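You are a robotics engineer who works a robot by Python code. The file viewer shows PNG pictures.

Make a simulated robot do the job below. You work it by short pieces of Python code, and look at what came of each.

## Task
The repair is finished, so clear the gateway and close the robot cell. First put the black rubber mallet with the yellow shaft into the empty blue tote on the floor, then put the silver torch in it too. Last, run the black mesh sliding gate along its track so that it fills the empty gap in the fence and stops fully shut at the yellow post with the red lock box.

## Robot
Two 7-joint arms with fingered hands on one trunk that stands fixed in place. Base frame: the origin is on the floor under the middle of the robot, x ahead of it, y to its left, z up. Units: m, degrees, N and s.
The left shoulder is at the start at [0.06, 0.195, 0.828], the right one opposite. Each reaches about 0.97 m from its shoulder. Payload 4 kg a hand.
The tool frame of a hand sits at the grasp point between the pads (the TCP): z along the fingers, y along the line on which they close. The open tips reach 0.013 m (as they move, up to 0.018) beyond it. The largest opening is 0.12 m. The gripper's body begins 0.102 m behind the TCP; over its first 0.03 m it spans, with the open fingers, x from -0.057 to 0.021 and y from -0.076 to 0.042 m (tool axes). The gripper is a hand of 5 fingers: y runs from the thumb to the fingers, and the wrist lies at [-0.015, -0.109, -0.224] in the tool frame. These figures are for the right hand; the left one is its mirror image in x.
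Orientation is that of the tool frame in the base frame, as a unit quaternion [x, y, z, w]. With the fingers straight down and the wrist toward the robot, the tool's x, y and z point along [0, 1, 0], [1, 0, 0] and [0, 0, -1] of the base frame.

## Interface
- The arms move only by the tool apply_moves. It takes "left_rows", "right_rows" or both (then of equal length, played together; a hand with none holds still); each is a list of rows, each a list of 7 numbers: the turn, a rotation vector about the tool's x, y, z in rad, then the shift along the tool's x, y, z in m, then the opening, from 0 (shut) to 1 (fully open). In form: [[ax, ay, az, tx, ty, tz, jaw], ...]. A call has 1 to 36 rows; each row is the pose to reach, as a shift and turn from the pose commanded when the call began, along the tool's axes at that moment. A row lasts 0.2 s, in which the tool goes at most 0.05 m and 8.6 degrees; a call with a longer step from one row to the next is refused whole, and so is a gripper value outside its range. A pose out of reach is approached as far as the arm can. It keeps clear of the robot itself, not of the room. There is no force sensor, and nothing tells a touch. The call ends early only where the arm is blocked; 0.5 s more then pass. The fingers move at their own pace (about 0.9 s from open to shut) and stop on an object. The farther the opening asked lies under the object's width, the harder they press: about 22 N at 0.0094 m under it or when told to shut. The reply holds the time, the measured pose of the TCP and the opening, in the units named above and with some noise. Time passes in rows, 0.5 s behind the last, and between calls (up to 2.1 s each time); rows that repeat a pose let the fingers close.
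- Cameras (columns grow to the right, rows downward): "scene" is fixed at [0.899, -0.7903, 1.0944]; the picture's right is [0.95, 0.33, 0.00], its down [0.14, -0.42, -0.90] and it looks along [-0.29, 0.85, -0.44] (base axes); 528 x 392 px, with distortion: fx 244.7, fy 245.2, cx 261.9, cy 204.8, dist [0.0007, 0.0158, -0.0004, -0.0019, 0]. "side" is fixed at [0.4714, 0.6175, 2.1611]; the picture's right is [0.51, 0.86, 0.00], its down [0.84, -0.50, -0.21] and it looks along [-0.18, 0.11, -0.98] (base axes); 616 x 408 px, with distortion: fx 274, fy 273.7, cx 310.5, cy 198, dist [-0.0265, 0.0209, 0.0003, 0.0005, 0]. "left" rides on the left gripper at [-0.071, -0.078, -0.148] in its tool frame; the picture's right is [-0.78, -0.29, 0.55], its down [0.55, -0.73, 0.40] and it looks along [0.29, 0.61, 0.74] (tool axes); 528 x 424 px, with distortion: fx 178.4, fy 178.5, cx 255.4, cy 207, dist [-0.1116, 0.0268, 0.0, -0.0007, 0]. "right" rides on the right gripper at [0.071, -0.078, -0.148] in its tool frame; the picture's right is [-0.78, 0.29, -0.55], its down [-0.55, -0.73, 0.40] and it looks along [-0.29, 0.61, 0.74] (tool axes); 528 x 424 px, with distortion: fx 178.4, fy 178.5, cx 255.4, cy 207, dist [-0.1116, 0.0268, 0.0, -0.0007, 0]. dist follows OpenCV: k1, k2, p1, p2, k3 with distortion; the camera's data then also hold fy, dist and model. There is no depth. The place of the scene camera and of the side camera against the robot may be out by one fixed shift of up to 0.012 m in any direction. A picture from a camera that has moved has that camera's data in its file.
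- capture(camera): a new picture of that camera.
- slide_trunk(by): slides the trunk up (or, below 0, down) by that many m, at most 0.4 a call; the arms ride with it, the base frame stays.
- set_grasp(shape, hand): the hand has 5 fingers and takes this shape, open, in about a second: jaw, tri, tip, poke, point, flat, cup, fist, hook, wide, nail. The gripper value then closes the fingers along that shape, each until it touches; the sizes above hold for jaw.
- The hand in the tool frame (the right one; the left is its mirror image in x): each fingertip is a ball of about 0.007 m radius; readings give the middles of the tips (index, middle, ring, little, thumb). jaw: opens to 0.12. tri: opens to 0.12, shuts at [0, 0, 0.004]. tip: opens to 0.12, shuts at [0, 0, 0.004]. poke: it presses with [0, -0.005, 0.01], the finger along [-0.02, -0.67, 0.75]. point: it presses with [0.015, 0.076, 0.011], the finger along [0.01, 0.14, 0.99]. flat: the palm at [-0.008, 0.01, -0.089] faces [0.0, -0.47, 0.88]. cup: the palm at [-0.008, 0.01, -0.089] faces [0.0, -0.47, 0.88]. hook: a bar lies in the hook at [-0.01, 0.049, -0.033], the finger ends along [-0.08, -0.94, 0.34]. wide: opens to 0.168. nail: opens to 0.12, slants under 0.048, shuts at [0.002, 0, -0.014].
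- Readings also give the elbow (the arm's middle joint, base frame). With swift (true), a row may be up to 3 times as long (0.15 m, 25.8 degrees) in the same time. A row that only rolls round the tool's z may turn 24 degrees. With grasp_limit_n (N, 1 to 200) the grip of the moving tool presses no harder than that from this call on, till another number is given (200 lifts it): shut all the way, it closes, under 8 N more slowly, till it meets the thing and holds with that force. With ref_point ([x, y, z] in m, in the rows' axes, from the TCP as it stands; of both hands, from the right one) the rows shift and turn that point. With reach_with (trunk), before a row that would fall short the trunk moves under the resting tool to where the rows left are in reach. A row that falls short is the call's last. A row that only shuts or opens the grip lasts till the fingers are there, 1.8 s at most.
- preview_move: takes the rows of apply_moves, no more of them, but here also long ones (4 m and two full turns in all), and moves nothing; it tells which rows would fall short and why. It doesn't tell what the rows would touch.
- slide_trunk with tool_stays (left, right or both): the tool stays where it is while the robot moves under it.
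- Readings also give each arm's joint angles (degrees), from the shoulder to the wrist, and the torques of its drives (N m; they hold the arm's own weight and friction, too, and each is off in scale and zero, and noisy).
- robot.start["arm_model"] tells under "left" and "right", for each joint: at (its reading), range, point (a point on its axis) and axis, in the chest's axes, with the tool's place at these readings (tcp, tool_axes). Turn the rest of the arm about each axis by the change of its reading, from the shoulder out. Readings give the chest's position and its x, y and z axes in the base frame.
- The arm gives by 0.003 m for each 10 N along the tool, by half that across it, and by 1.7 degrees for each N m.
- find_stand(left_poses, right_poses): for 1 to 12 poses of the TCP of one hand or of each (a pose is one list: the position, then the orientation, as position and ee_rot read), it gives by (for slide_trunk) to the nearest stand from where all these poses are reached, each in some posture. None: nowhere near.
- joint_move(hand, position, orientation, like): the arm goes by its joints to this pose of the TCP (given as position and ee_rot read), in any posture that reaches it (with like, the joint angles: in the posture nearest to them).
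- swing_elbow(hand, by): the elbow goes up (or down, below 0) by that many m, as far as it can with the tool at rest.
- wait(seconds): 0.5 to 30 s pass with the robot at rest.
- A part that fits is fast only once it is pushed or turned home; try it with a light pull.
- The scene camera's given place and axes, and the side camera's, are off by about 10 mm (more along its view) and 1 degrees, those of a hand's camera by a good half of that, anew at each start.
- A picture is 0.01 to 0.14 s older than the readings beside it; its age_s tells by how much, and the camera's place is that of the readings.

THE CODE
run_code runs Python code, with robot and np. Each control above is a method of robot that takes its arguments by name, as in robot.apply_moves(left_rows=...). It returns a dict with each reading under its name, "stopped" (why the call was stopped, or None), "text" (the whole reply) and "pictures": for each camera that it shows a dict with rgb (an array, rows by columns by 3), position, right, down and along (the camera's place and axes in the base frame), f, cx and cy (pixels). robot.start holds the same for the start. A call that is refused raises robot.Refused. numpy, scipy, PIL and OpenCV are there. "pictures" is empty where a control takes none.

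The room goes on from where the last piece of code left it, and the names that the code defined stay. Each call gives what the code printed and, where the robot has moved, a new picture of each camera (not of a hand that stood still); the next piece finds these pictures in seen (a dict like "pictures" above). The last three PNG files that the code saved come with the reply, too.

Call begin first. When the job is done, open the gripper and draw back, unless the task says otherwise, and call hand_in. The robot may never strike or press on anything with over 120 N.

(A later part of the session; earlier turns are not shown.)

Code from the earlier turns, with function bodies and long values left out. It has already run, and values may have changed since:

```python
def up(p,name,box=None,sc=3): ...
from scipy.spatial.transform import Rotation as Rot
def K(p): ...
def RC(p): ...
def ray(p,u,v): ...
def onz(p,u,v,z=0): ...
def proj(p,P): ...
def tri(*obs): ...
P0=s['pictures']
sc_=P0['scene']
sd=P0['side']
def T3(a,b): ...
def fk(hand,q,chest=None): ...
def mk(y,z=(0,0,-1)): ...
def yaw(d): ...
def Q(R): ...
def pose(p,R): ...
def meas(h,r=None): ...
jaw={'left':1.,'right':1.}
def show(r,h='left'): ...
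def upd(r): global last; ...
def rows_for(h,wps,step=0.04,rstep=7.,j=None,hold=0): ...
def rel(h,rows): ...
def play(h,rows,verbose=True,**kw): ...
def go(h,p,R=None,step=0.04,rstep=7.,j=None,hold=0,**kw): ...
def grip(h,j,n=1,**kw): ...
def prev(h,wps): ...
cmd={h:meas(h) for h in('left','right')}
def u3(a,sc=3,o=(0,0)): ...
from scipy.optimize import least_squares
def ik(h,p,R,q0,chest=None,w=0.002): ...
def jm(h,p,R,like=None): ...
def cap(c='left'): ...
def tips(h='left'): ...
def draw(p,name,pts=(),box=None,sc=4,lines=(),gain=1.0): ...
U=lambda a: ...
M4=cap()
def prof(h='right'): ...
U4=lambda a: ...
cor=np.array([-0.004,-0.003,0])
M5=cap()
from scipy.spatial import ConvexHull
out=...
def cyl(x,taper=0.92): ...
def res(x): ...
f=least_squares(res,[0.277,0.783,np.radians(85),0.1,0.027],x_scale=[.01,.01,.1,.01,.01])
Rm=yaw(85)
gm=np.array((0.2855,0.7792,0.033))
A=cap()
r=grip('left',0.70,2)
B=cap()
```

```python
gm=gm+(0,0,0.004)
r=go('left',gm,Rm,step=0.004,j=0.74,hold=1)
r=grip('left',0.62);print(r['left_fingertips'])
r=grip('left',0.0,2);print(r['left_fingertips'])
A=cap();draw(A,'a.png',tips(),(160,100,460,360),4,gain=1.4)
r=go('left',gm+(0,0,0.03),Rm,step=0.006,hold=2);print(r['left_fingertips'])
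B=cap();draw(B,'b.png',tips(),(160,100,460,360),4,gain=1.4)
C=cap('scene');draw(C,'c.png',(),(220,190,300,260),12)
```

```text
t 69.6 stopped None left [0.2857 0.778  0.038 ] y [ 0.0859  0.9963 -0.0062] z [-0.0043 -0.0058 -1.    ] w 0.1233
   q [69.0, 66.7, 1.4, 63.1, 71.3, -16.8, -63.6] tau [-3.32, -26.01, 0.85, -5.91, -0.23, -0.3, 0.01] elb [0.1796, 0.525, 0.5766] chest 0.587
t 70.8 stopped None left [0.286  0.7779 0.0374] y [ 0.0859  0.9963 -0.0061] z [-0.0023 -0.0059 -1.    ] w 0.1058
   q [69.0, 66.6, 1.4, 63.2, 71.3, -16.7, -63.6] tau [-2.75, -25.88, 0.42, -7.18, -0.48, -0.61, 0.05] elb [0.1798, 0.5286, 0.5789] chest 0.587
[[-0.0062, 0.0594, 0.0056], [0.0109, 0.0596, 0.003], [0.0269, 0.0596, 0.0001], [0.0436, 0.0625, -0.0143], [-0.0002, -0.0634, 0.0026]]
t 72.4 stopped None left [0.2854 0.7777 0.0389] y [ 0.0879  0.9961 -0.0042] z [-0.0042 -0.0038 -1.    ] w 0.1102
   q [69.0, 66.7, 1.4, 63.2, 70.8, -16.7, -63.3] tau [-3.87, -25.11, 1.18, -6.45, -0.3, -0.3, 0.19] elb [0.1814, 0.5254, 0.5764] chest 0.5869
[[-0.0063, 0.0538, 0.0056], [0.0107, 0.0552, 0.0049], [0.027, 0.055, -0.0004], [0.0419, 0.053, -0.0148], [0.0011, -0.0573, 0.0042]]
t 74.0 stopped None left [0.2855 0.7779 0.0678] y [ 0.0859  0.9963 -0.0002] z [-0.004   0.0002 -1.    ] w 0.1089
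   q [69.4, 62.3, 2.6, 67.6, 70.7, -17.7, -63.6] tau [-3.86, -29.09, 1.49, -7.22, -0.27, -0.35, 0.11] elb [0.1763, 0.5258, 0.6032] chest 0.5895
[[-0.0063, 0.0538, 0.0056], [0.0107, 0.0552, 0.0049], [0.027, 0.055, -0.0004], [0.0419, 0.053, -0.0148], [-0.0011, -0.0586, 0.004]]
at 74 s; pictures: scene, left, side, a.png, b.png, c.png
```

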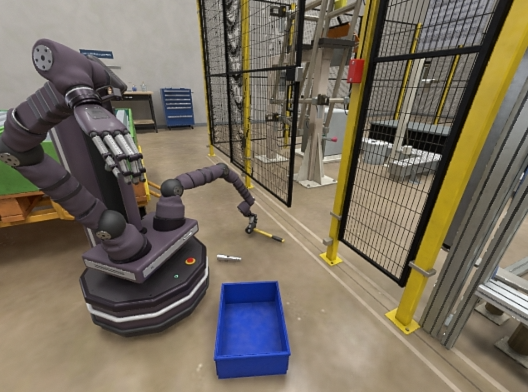

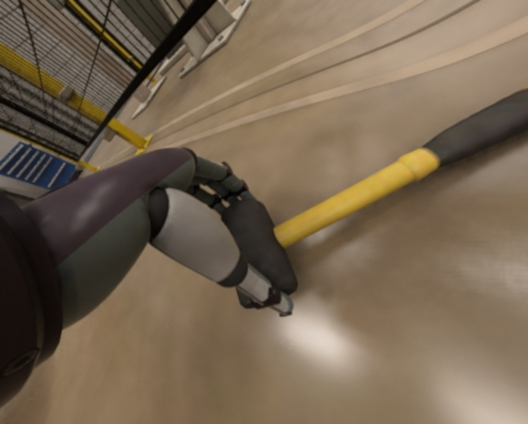

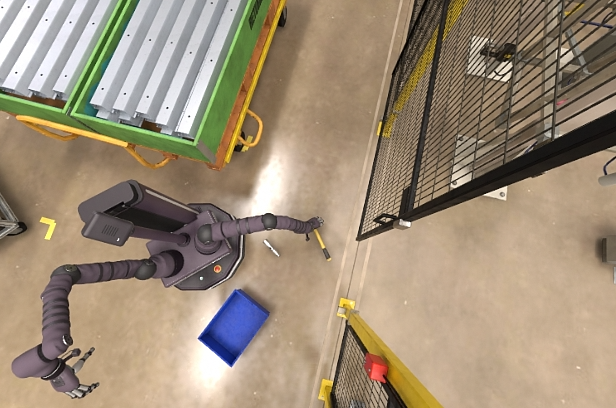

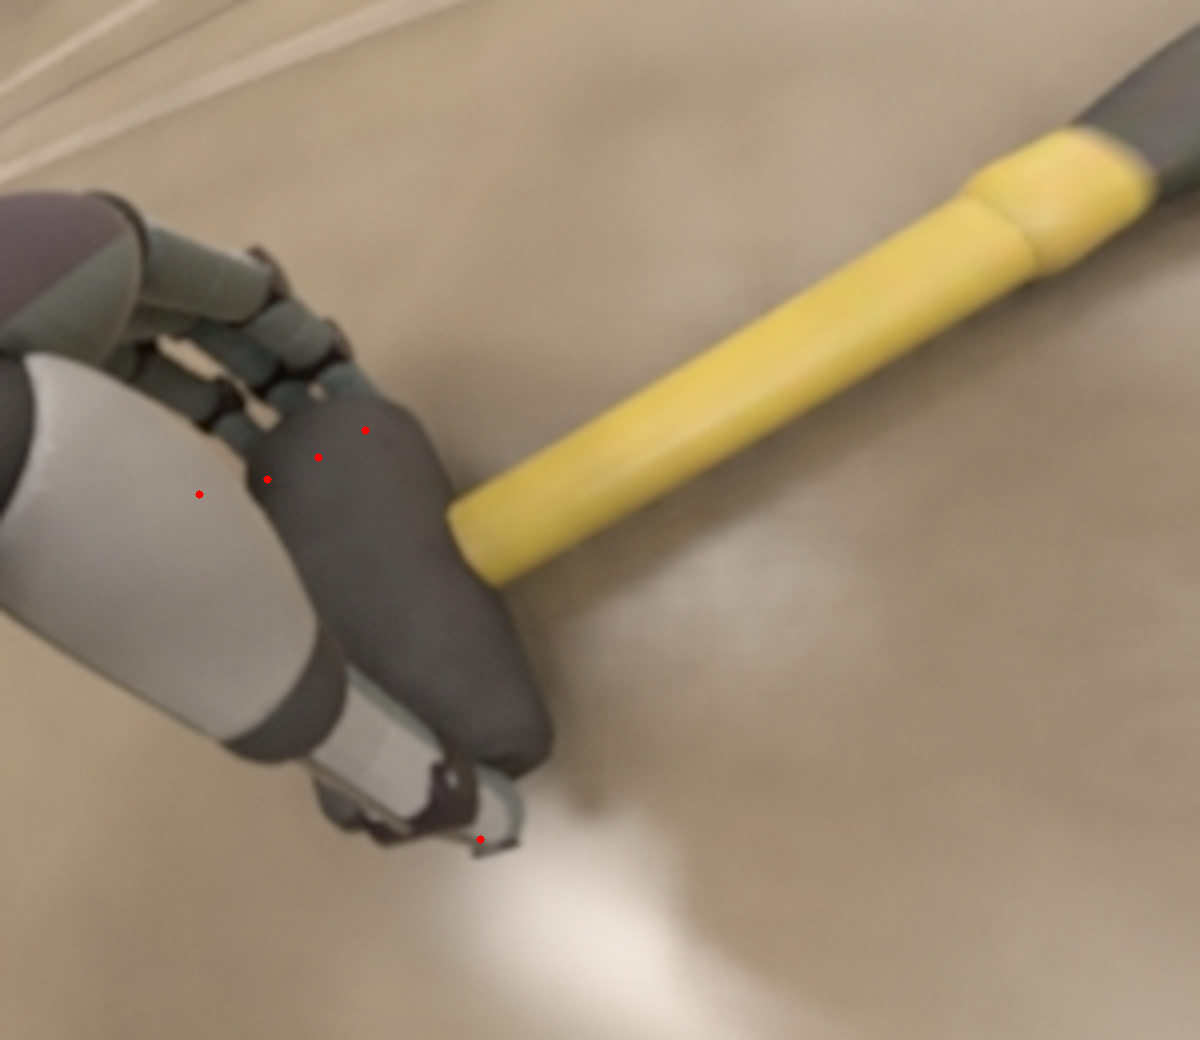

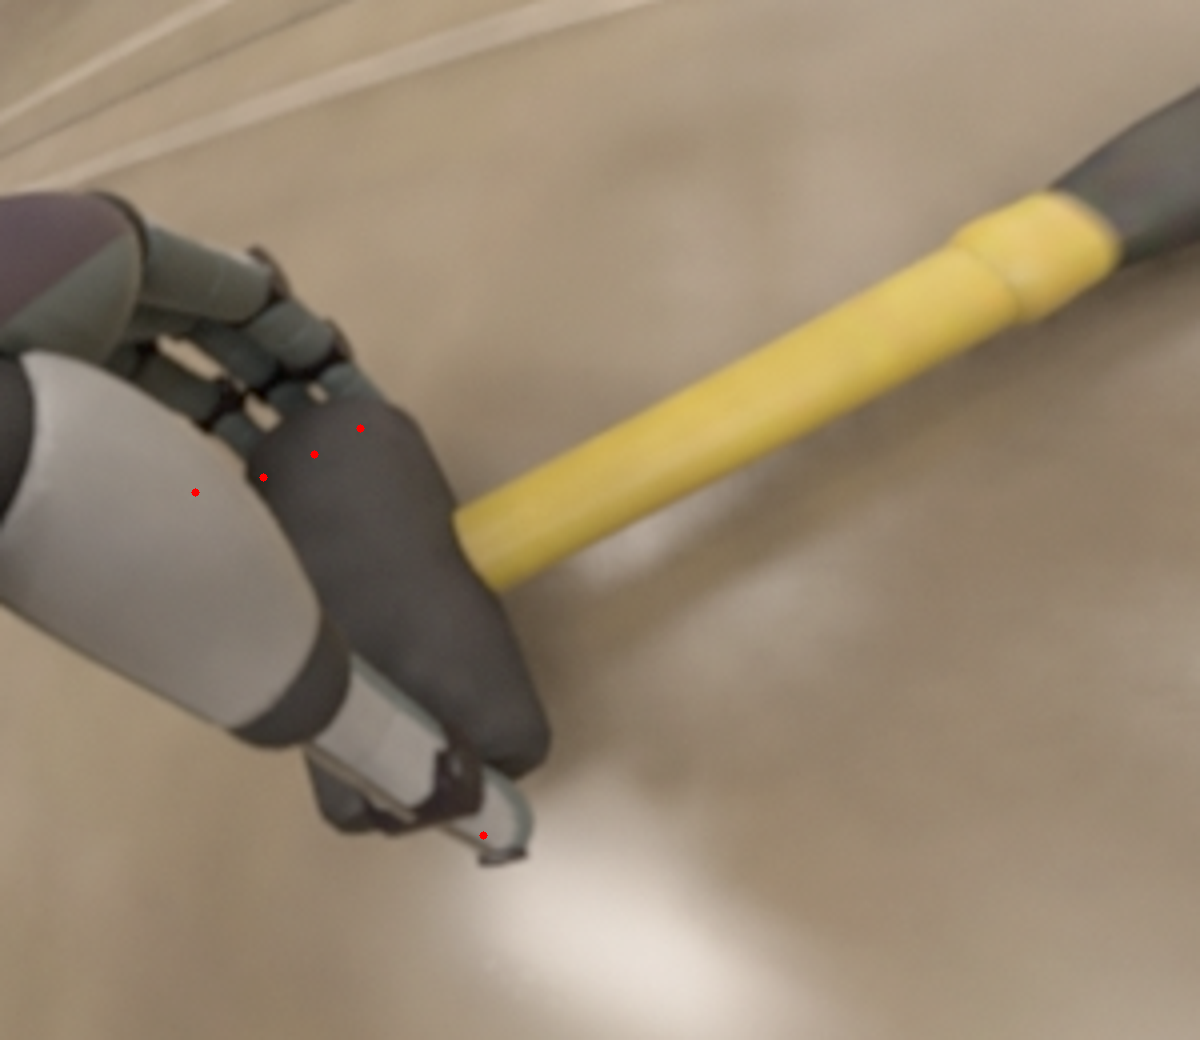

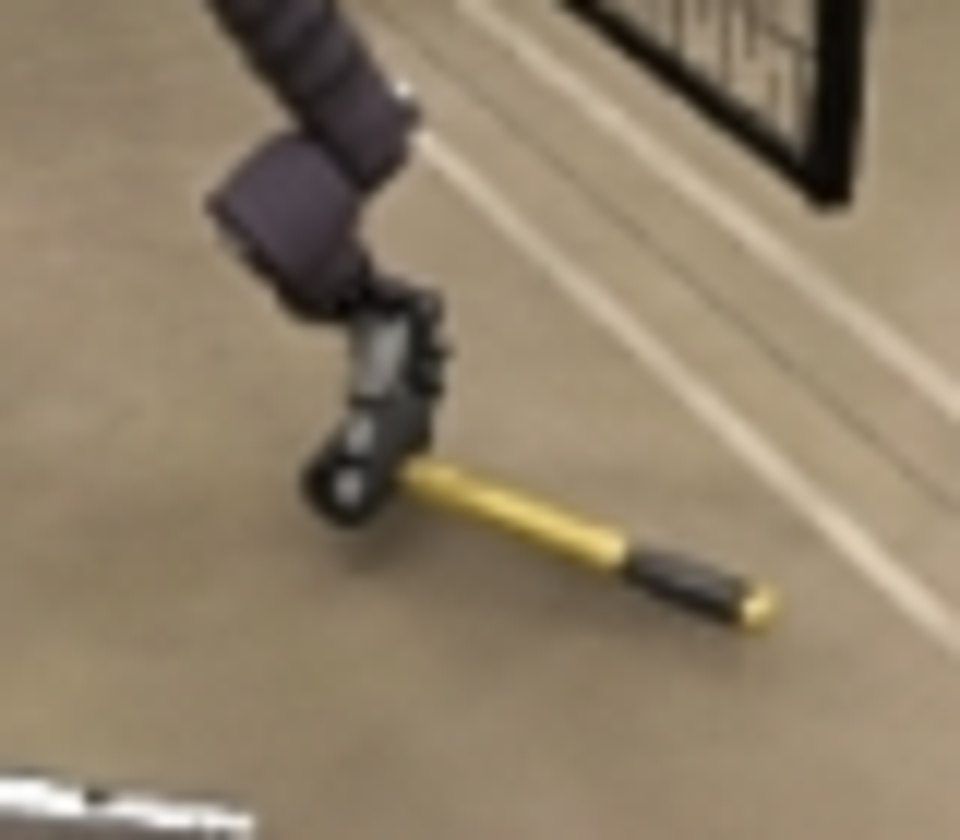

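```python
r=go('left',gm+(0,0,0.08),Rm,step=0.008,hold=2);print(r['left_fingertips'])
B=cap();draw(B,'b.png',tips(),(160,100,460,360),4,gain=1.4)
C=cap('scene');draw(C,'c.png',(),(220,190,300,260),12)
```

```text
t 75.9 stopped None left [0.2865 0.7795 0.1182] y [ 0.0859  0.9963 -0.0001] z [-0.002   0.0001 -1.    ] w 0.11
   q [68.5, 54.7, 1.4, 73.9, 75.2, -16.9, -67.1] tau [-3.62, -28.89, 1.24, -7.38, -0.21, -0.23, 0.1] elb [0.1742, 0.5212, 0.6509] chest 0.5895
[[-0.0063, 0.0538, 0.0056], [0.0113, 0.054, 0.0045], [0.027, 0.055, -0.0004], [0.0419, 0.053, -0.0148], [0.0007, -0.0581, 0.0036]]
at 76 s; pictures: scene, left, side, b.png, c.png
```

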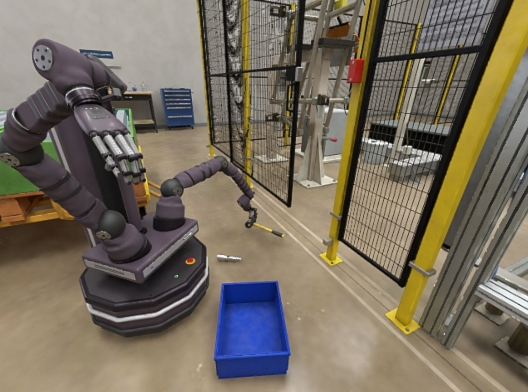

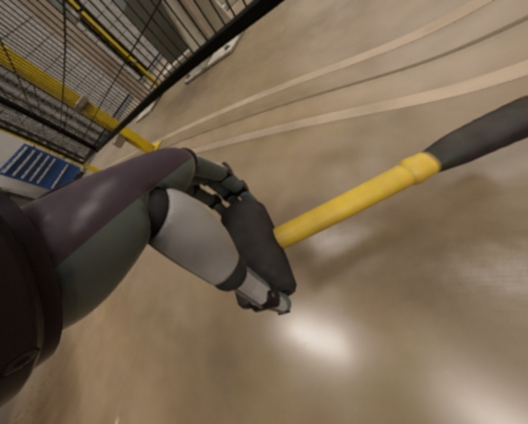

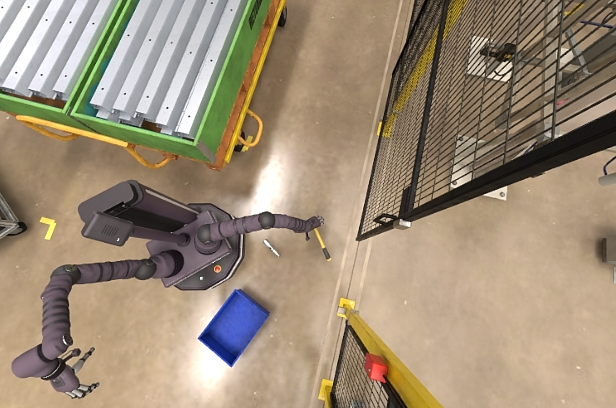

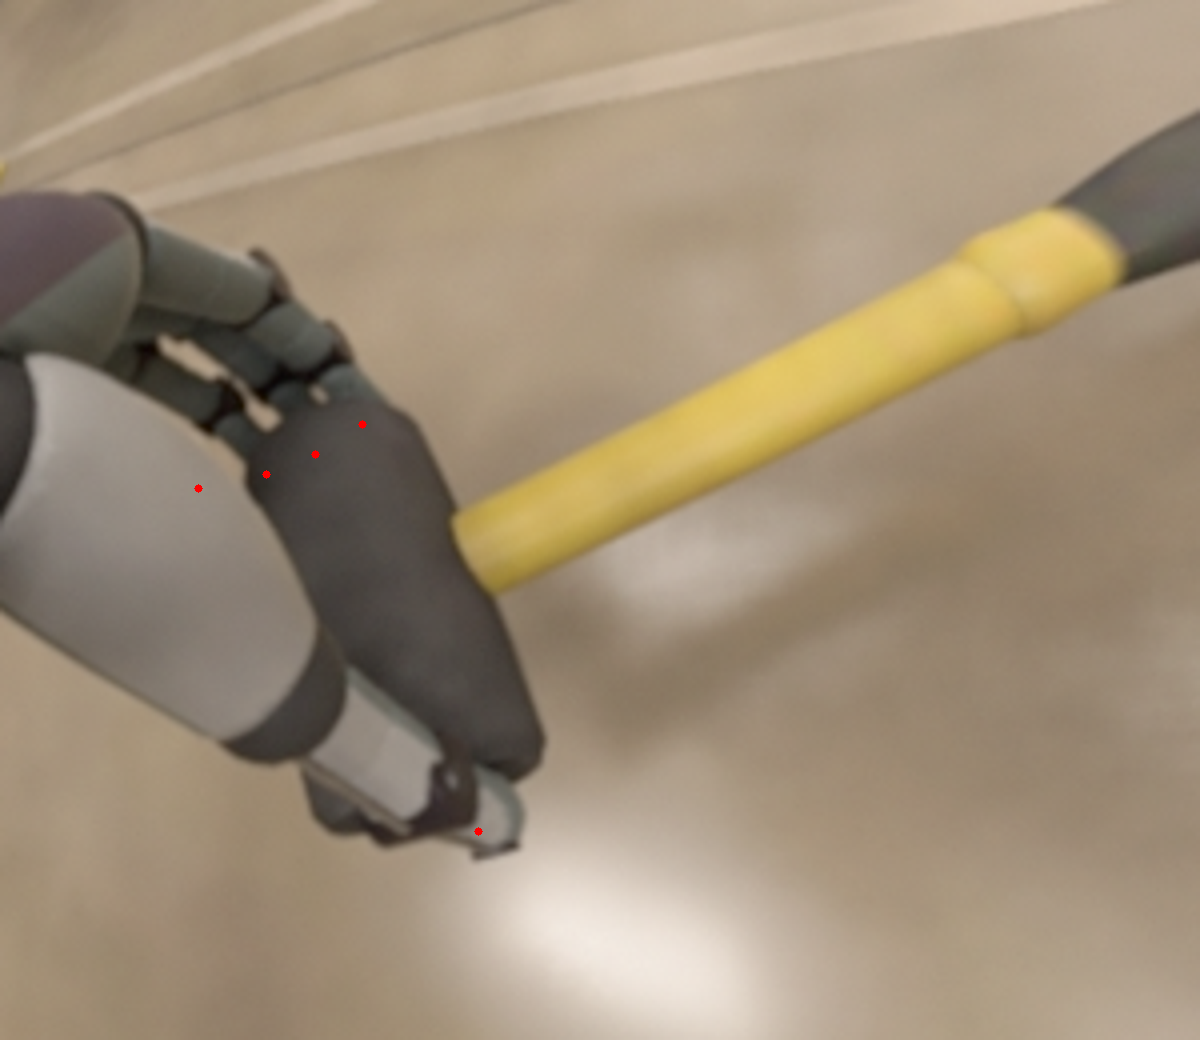

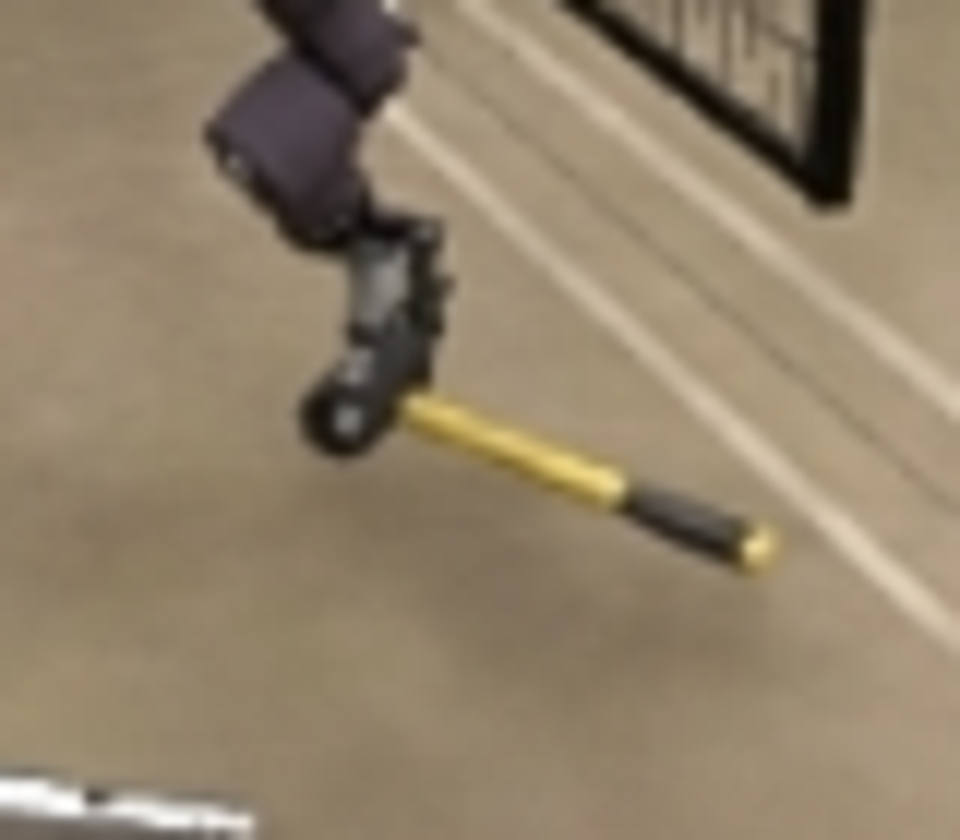

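```python
def ymask(p):
    im=p['rgb'].astype(int);m=(im[...,0]-im[...,2]>90)&(im[...,0]>130);m[:,:275]=0;m[:120]=0
    ys,xs=np.nonzero(m);return xs.mean(),ys.mean(),len(xs)
print(ymask(B))
upd(robot.wait(seconds=3));B2=cap();print(ymask(B2))
R1=cap('right');draw(R1,'a.png',(),(10,160,190,290),8)
draw(P0['left'],'b.png',(),(340,160,460,270),8)
draw(sd,'c.png',(),(185,280,285,375),8)
```

```text
(np.float64(358.80040526849035), np.float64(197.42781155015197), 3948)
(np.float64(359.05076530612246), np.float64(197.43801020408162), 3920)
at 79 s; pictures: scene, side, a.png, b.png, c.png
```

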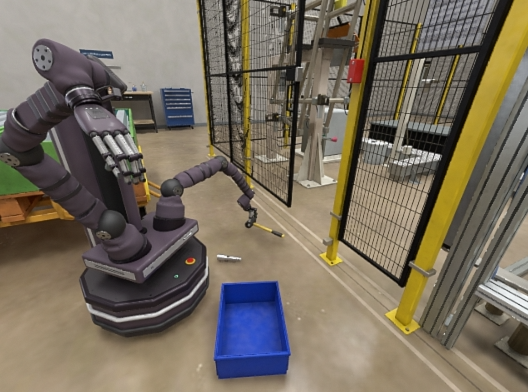

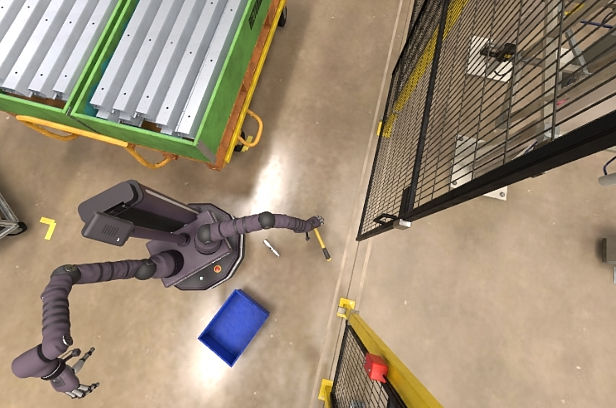

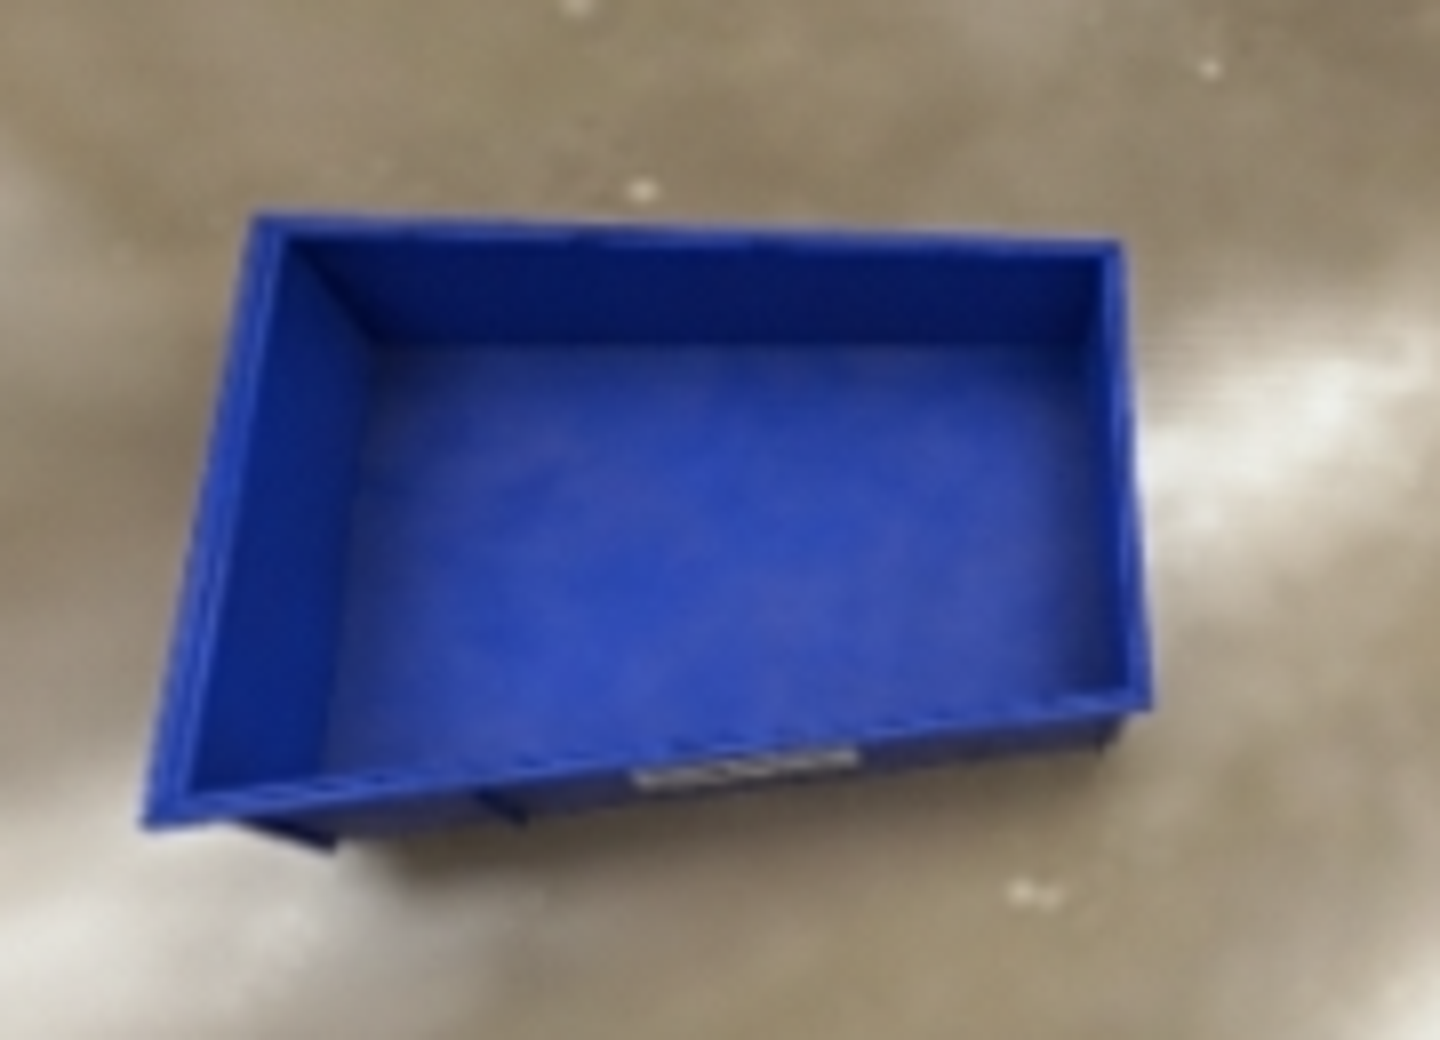

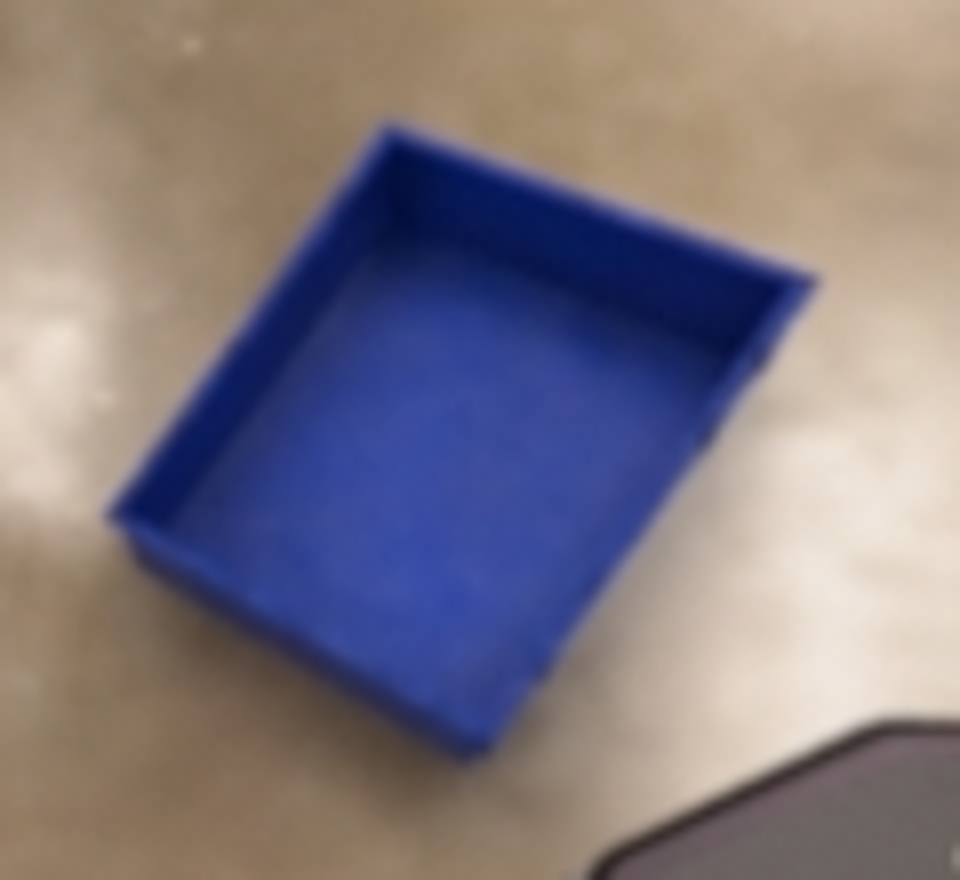

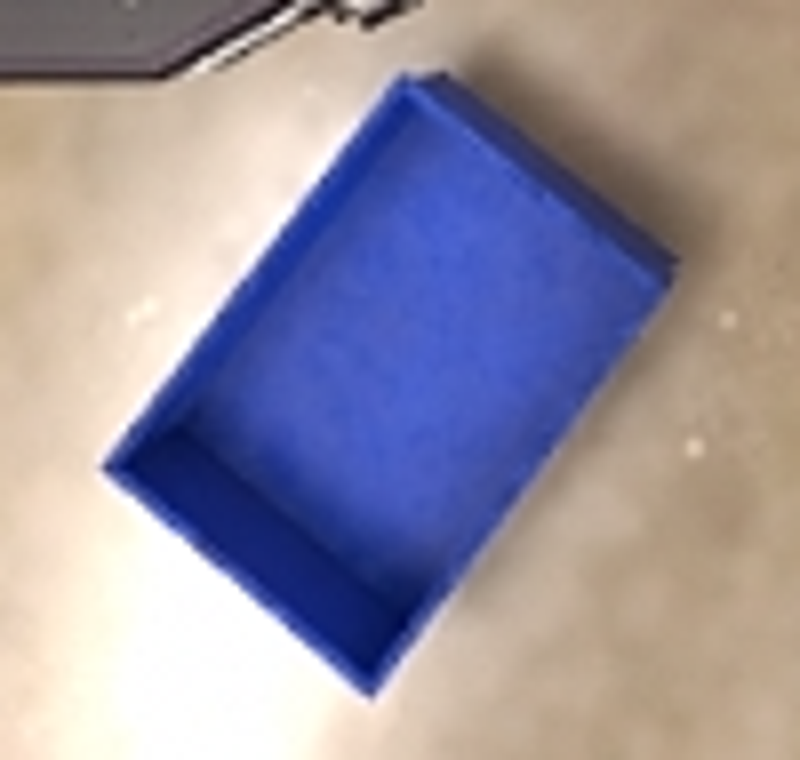

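```python
a_=[(138,828),(252,212),(1122,240),(1153,710)];b_=[(487,750),(105,517),(388,120),(823,278)];c_=[(402,72),(672,288),(372,700),(102,467)];d_=[(666,850),(834,845),(871,1062),(643,1075)]
TC=[]
for a,b1,c,d in zip(a_,b_,c_,d_):
    o=[(R1,*u3(a,8,(10,160))),(P0['left'],*u3(b1,8,(340,160))),(sd,*u3(c,8,(185,280))),(sc_,*u3(d))]
    X,e=tri(*o);TC.append(X);print(X,e,[onz(*k,0.15)[:2] for k in o])
TC=np.array(TC);tc=TC.mean(0);ta=(TC[2]+TC[3]-TC[0]-TC[1])/2;tb=(TC[1]+TC[2]-TC[0]-TC[3])/2
print(tc,ta,np.linalg.norm(ta),tb,np.linalg.norm(tb),np.degrees(np.arctan2(ta[1],ta[0])),np.degrees(np.arctan2(tb[1],tb[0])))
print('inner',[onz(R1,*u3(a,8,(10,160)),0.15) for a in[(193,790),(290,240),(1100,260),(1125,685)]])
print('floor',[onz(R1,*u3(a,8,(10,160)),0.005) for a in[(372,340),(1088,345)]])
C=cap('scene');D=cap('side');draw(D,'a.png',(),(290,200,350,275),10)
```

```text
[0.3885 0.061  0.1668] [0.0087 0.0111 0.0081 0.0046] [array([0.3979, 0.0699]), array([0.3838, 0.0671]), array([0.3889, 0.048 ]), array([0.3765, 0.0724])]
[0.6611 0.1748 0.1618] [0.0076 0.0079 0.0057 0.0061] [array([0.6729, 0.1855]), array([0.6591, 0.1792]), array([0.6657, 0.1674]), array([0.6546, 0.1806])]
[ 0.8132 -0.1884  0.1684] [0.0057 0.0071 0.01   0.0065] [array([ 0.8258, -0.1812]), array([ 0.8174, -0.1889]), array([ 0.8231, -0.2044]), array([ 0.8066, -0.1814])]
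[ 0.542  -0.3009  0.1708] [0.0057 0.0081 0.0103 0.0022] [array([ 0.5487, -0.296 ]), array([ 0.5413, -0.3043]), array([ 0.5467, -0.3213]), array([ 0.5334, -0.2922])]
[ 0.6012 -0.0634  0.167 ] [ 0.1528 -0.3625  0.0053] 0.39347873442327874 [ 0.2719  0.1131 -0.0038] 0.29453479840223074 -67.14184125094306 22.592166613171987
inner [array([0.4149, 0.0635, 0.15  ]), array([0.6645, 0.1667, 0.15  ]), array([ 0.8072, -0.1746,  0.15  ]), array([ 0.5584, -0.2775,  0.15  ])]
floor [array([0.6724, 0.1775, 0.005 ]), array([ 0.8154, -0.1748,  0.005 ])]
at 79 s; pictures: a.png
```

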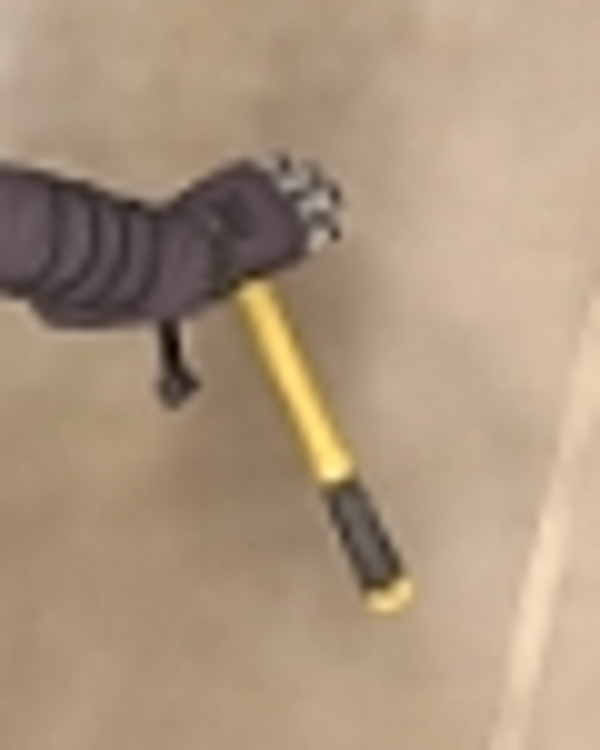

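```python
def smooth_rows(h,wps,vmax=0.025,rmax=3.5,j=None,hold=1):
    fine=[(cmd[h][0],cmd[h][1],0)]+rows_for(h,wps,0.001,0.14,j)
    c=[0]
    for a,b1 in zip(fine[:-1],fine[1:]):
        c.append(c[-1]+max(np.linalg.norm(b1[0]-a[0])/vmax,np.degrees(Rot.from_matrix(a[1].T@b1[1]).magnitude())/rmax))
    c=np.array(c);n=int(np.ceil(c[-1]))+3
    w=np.minimum(1,np.minimum(np.arange(1,n+1),np.arange(n,0,-1))/4.);sgm=np.cumsum(w)/w.sum()*c[-1]
    rows=[fine[max(1,min(len(fine)-1,int(np.searchsorted(c,x-1e-9))))] for x in sgm]
    return rows+[rows[-1]]*hold
def glide(h,wps,vmax=0.025,rmax=3.5,j=None,hold=1,**kw): return play(h,smooth_rows(h,wps,vmax,rmax,j,hold),**kw)
ea=np.array([np.cos(np.radians(-67.2)),np.sin(np.radians(-67.2)),0]);eb=np.array([-ea[1],ea[0],0])
tc=np.array([0.603,-0.064,0])
Rt=yaw(22.8);pt=tc-ea*0.113+eb*0.01
w1=[((0.33,0.72,0.18),yaw(78)),((0.45,0.56,0.25),yaw(58)),((0.52,0.38,0.32),yaw(35))]
w2=[(pt+(0,0,0.32),Rt)]
r=prev('left',w1+w2+[(pt+(0,0,0.04),Rt)])
if 'every row' in r['text']:
    r=glide('left',w1);print(ymask(cap()))
    r=glide('left',w2)
    T1=cap();print(ymask(T1));draw(T1,'a.png',(),None,3,lines=[list(TC)+[TC[0]]])
```

```text
every row is in reach
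left fingertips at the last pose, as now bent (base frame): [[0.619, 0.059, 0.035], [0.614, 0.075, 0.035], [0.609, 0.09, 0.04], [0.601, 0.103, 0.055], [0.514, 0.023, 0.036]]
t 84.6 stopped None left [0.5189 0.3807 0.3204] y [ 0.8184  0.5747 -0.0009] z [ 0.0009 -0.0027 -1.    ] w 0.1094
   q [36.3, 27.2, 19.9, 115.9, 71.6, -32.0, -75.5] tau [-6.3, -19.6, 5.47, -6.77, -0.32, -0.14, 0.2] elb [0.2225, 0.3929, 0.834] chest 0.5872
(np.float64(356.3938416422287), np.float64(202.97096774193548), 3410)
t 88.6 stopped None left [0.5676 0.0453 0.3197] y [ 0.9216  0.3882 -0.0022] z [-0.0033  0.0022 -1.    ] w 0.1103
   q [4.4, 50.9, 31.2, 104.7, 78.9, -59.9, -68.9] tau [-7.96, -21.58, 8.17, -5.68, -0.53, -0.19, 0.18] elb [0.3528, 0.2665, 0.7741] chest 0.5887
(np.float64(359.6201022146508), np.float64(206.48977853492335), 3522)
at 89 s; pictures: scene, left, side, a.png
```

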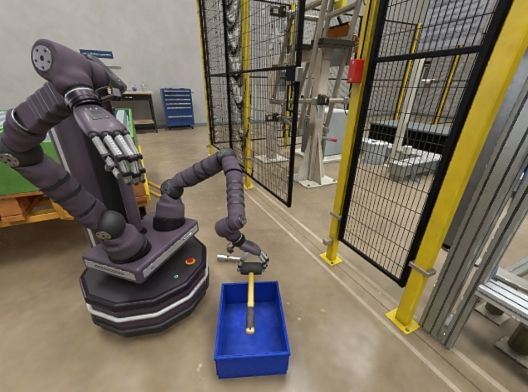

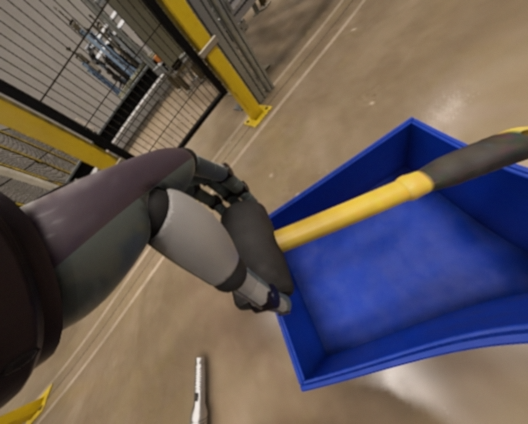

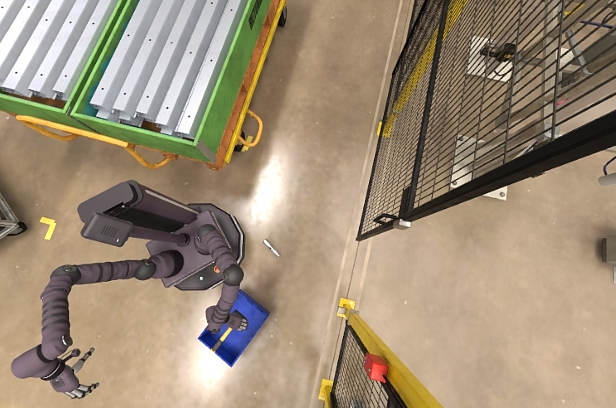

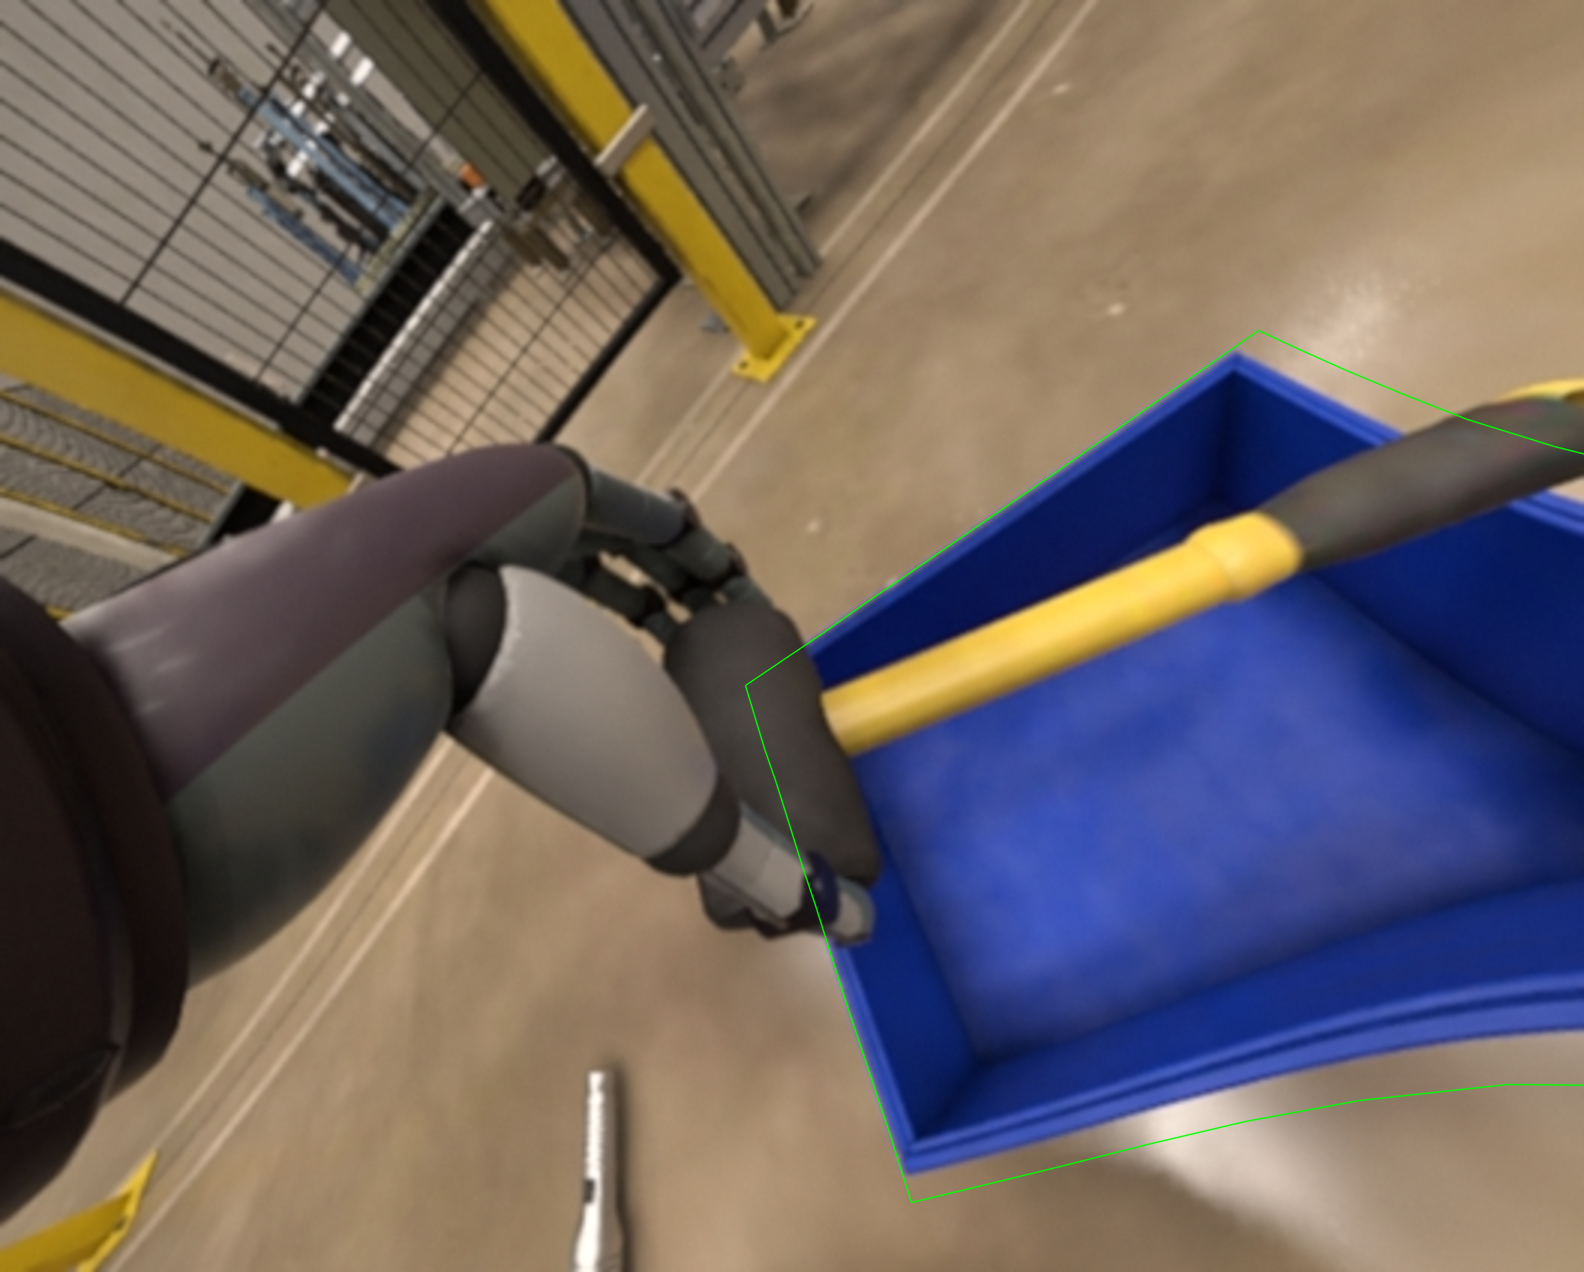

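```python
def tcoord(P): d=np.array(P)-tc;return np.array([d@ea,d@eb,P[2]])
for z in (0.14,0.15,0.16):
    print(z,'outer',[tcoord(onz(T1,*u3(a),z)) for a in[(908,1174),(1236,351)]],'inner',[tcoord(onz(T1,*u3(a),z)) for a in[(918,1140),(1235,372)]])
print('floor',[tcoord(onz(T1,*u3(a),0.005)) for a in[(978,1058),(1220,507)]])
print('tcp',tcoord(meas('left')[0]))
C=cap('scene');D=cap('side')
draw(C,'a.png',(),(200,220,310,390),7);draw(D,'b.png',(),(185,280,285,375),8)
```

```text
0.14 outer [array([-0.2091, -0.1464,  0.14  ]), array([0.2002, 0.1621, 0.14  ])] inner [array([-0.1975, -0.1347,  0.14  ]), array([0.188 , 0.1491, 0.14  ])]
0.15 outer [array([-0.204, -0.144,  0.15 ]), array([0.1928, 0.155 , 0.15  ])] inner [array([-0.1928, -0.1327,  0.15  ]), array([0.181 , 0.1425, 0.15  ])]
0.16 outer [array([-0.1988, -0.1416,  0.16  ]), array([0.1853, 0.148 , 0.16  ])] inner [array([-0.188 , -0.1306,  0.16  ]), array([0.174 , 0.1359, 0.16  ])]
floor [array([-0.196 , -0.1277,  0.005 ]), array([0.1816, 0.1381, 0.005 ])]
tcp [-0.1145  0.0097  0.3197]
at 89 s; pictures: a.png, b.png
```

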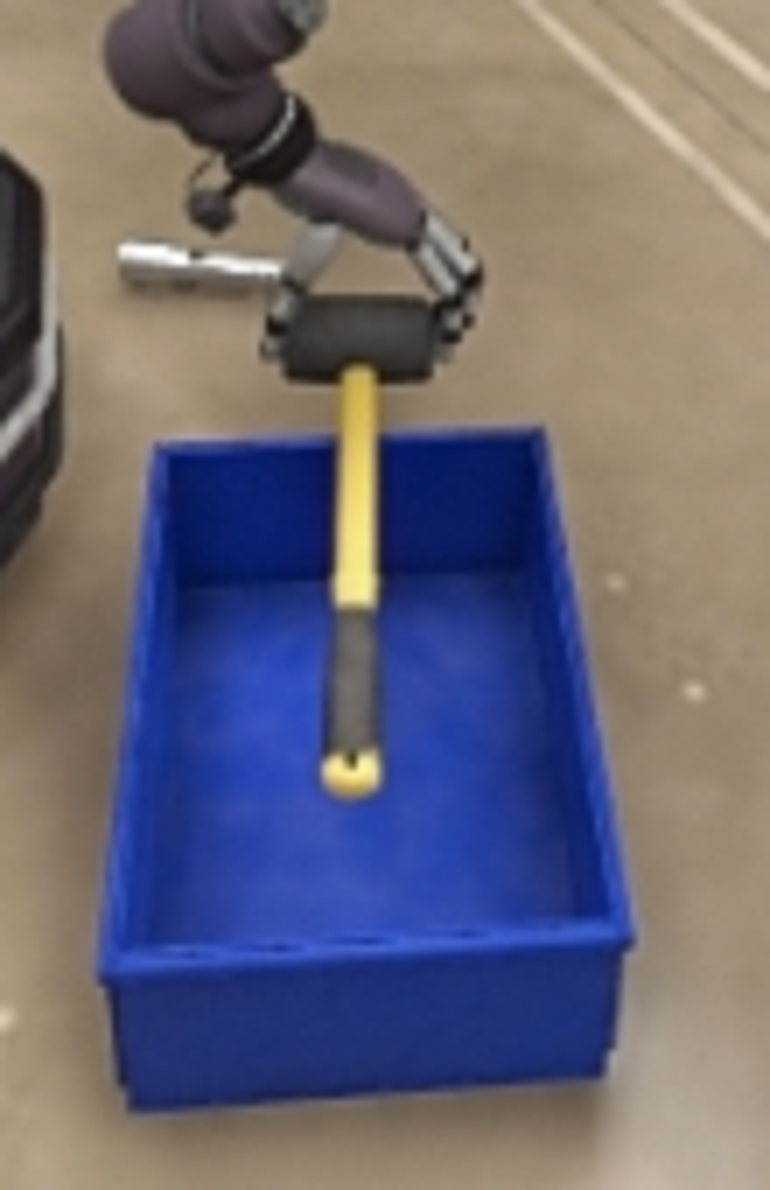

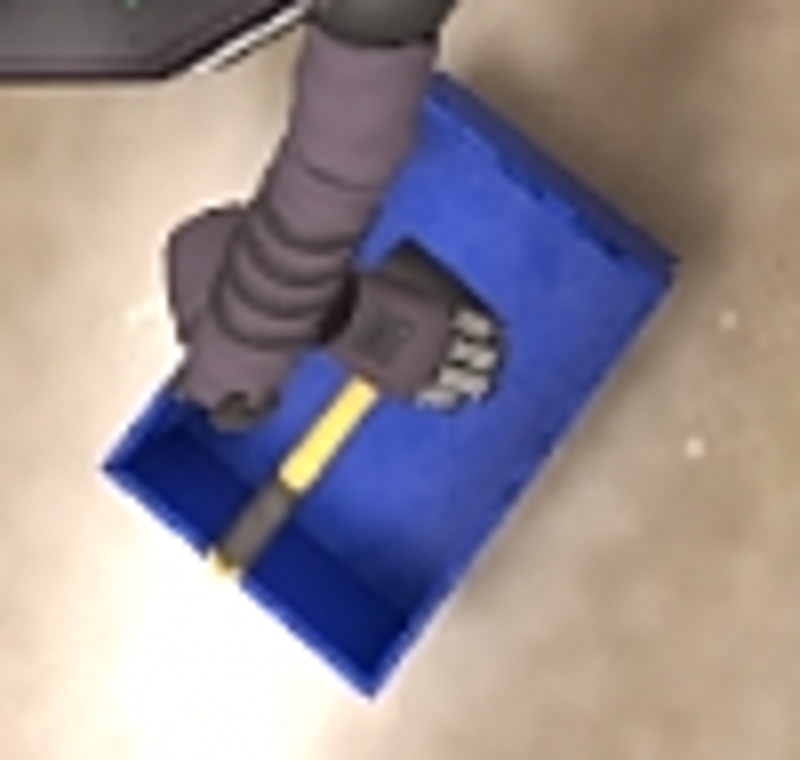

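```python
pt=tc-ea*0.121+eb*0.015
r=glide('left',[(pt+(0,0,0.30),Rt),(pt+(0,0,0.13),Rt)],vmax=0.018)
T2=cap();C=cap('scene');D=cap('side')
draw(C,'a.png',(),(200,220,310,390),7);draw(D,'b.png',(),(185,280,285,375),8);draw(T2,'c.png',(),None,2,gain=1.4)
```

```text
t 91.8 stopped None left [0.5697 0.0538 0.1304] y [ 0.9216  0.3882 -0.0039] z [-0.0044  0.0005 -1.    ] w 0.1021
   q [4.8, 74.3, 21.8, 94.6, 58.6, -56.7, -53.8] tau [-8.83, -22.81, 7.23, -3.39, -0.47, -0.59, 0.2] elb [0.4103, 0.2286, 0.6409] chest 0.587
at 92 s; pictures: scene, left, side, a.png, b.png, c.png
```

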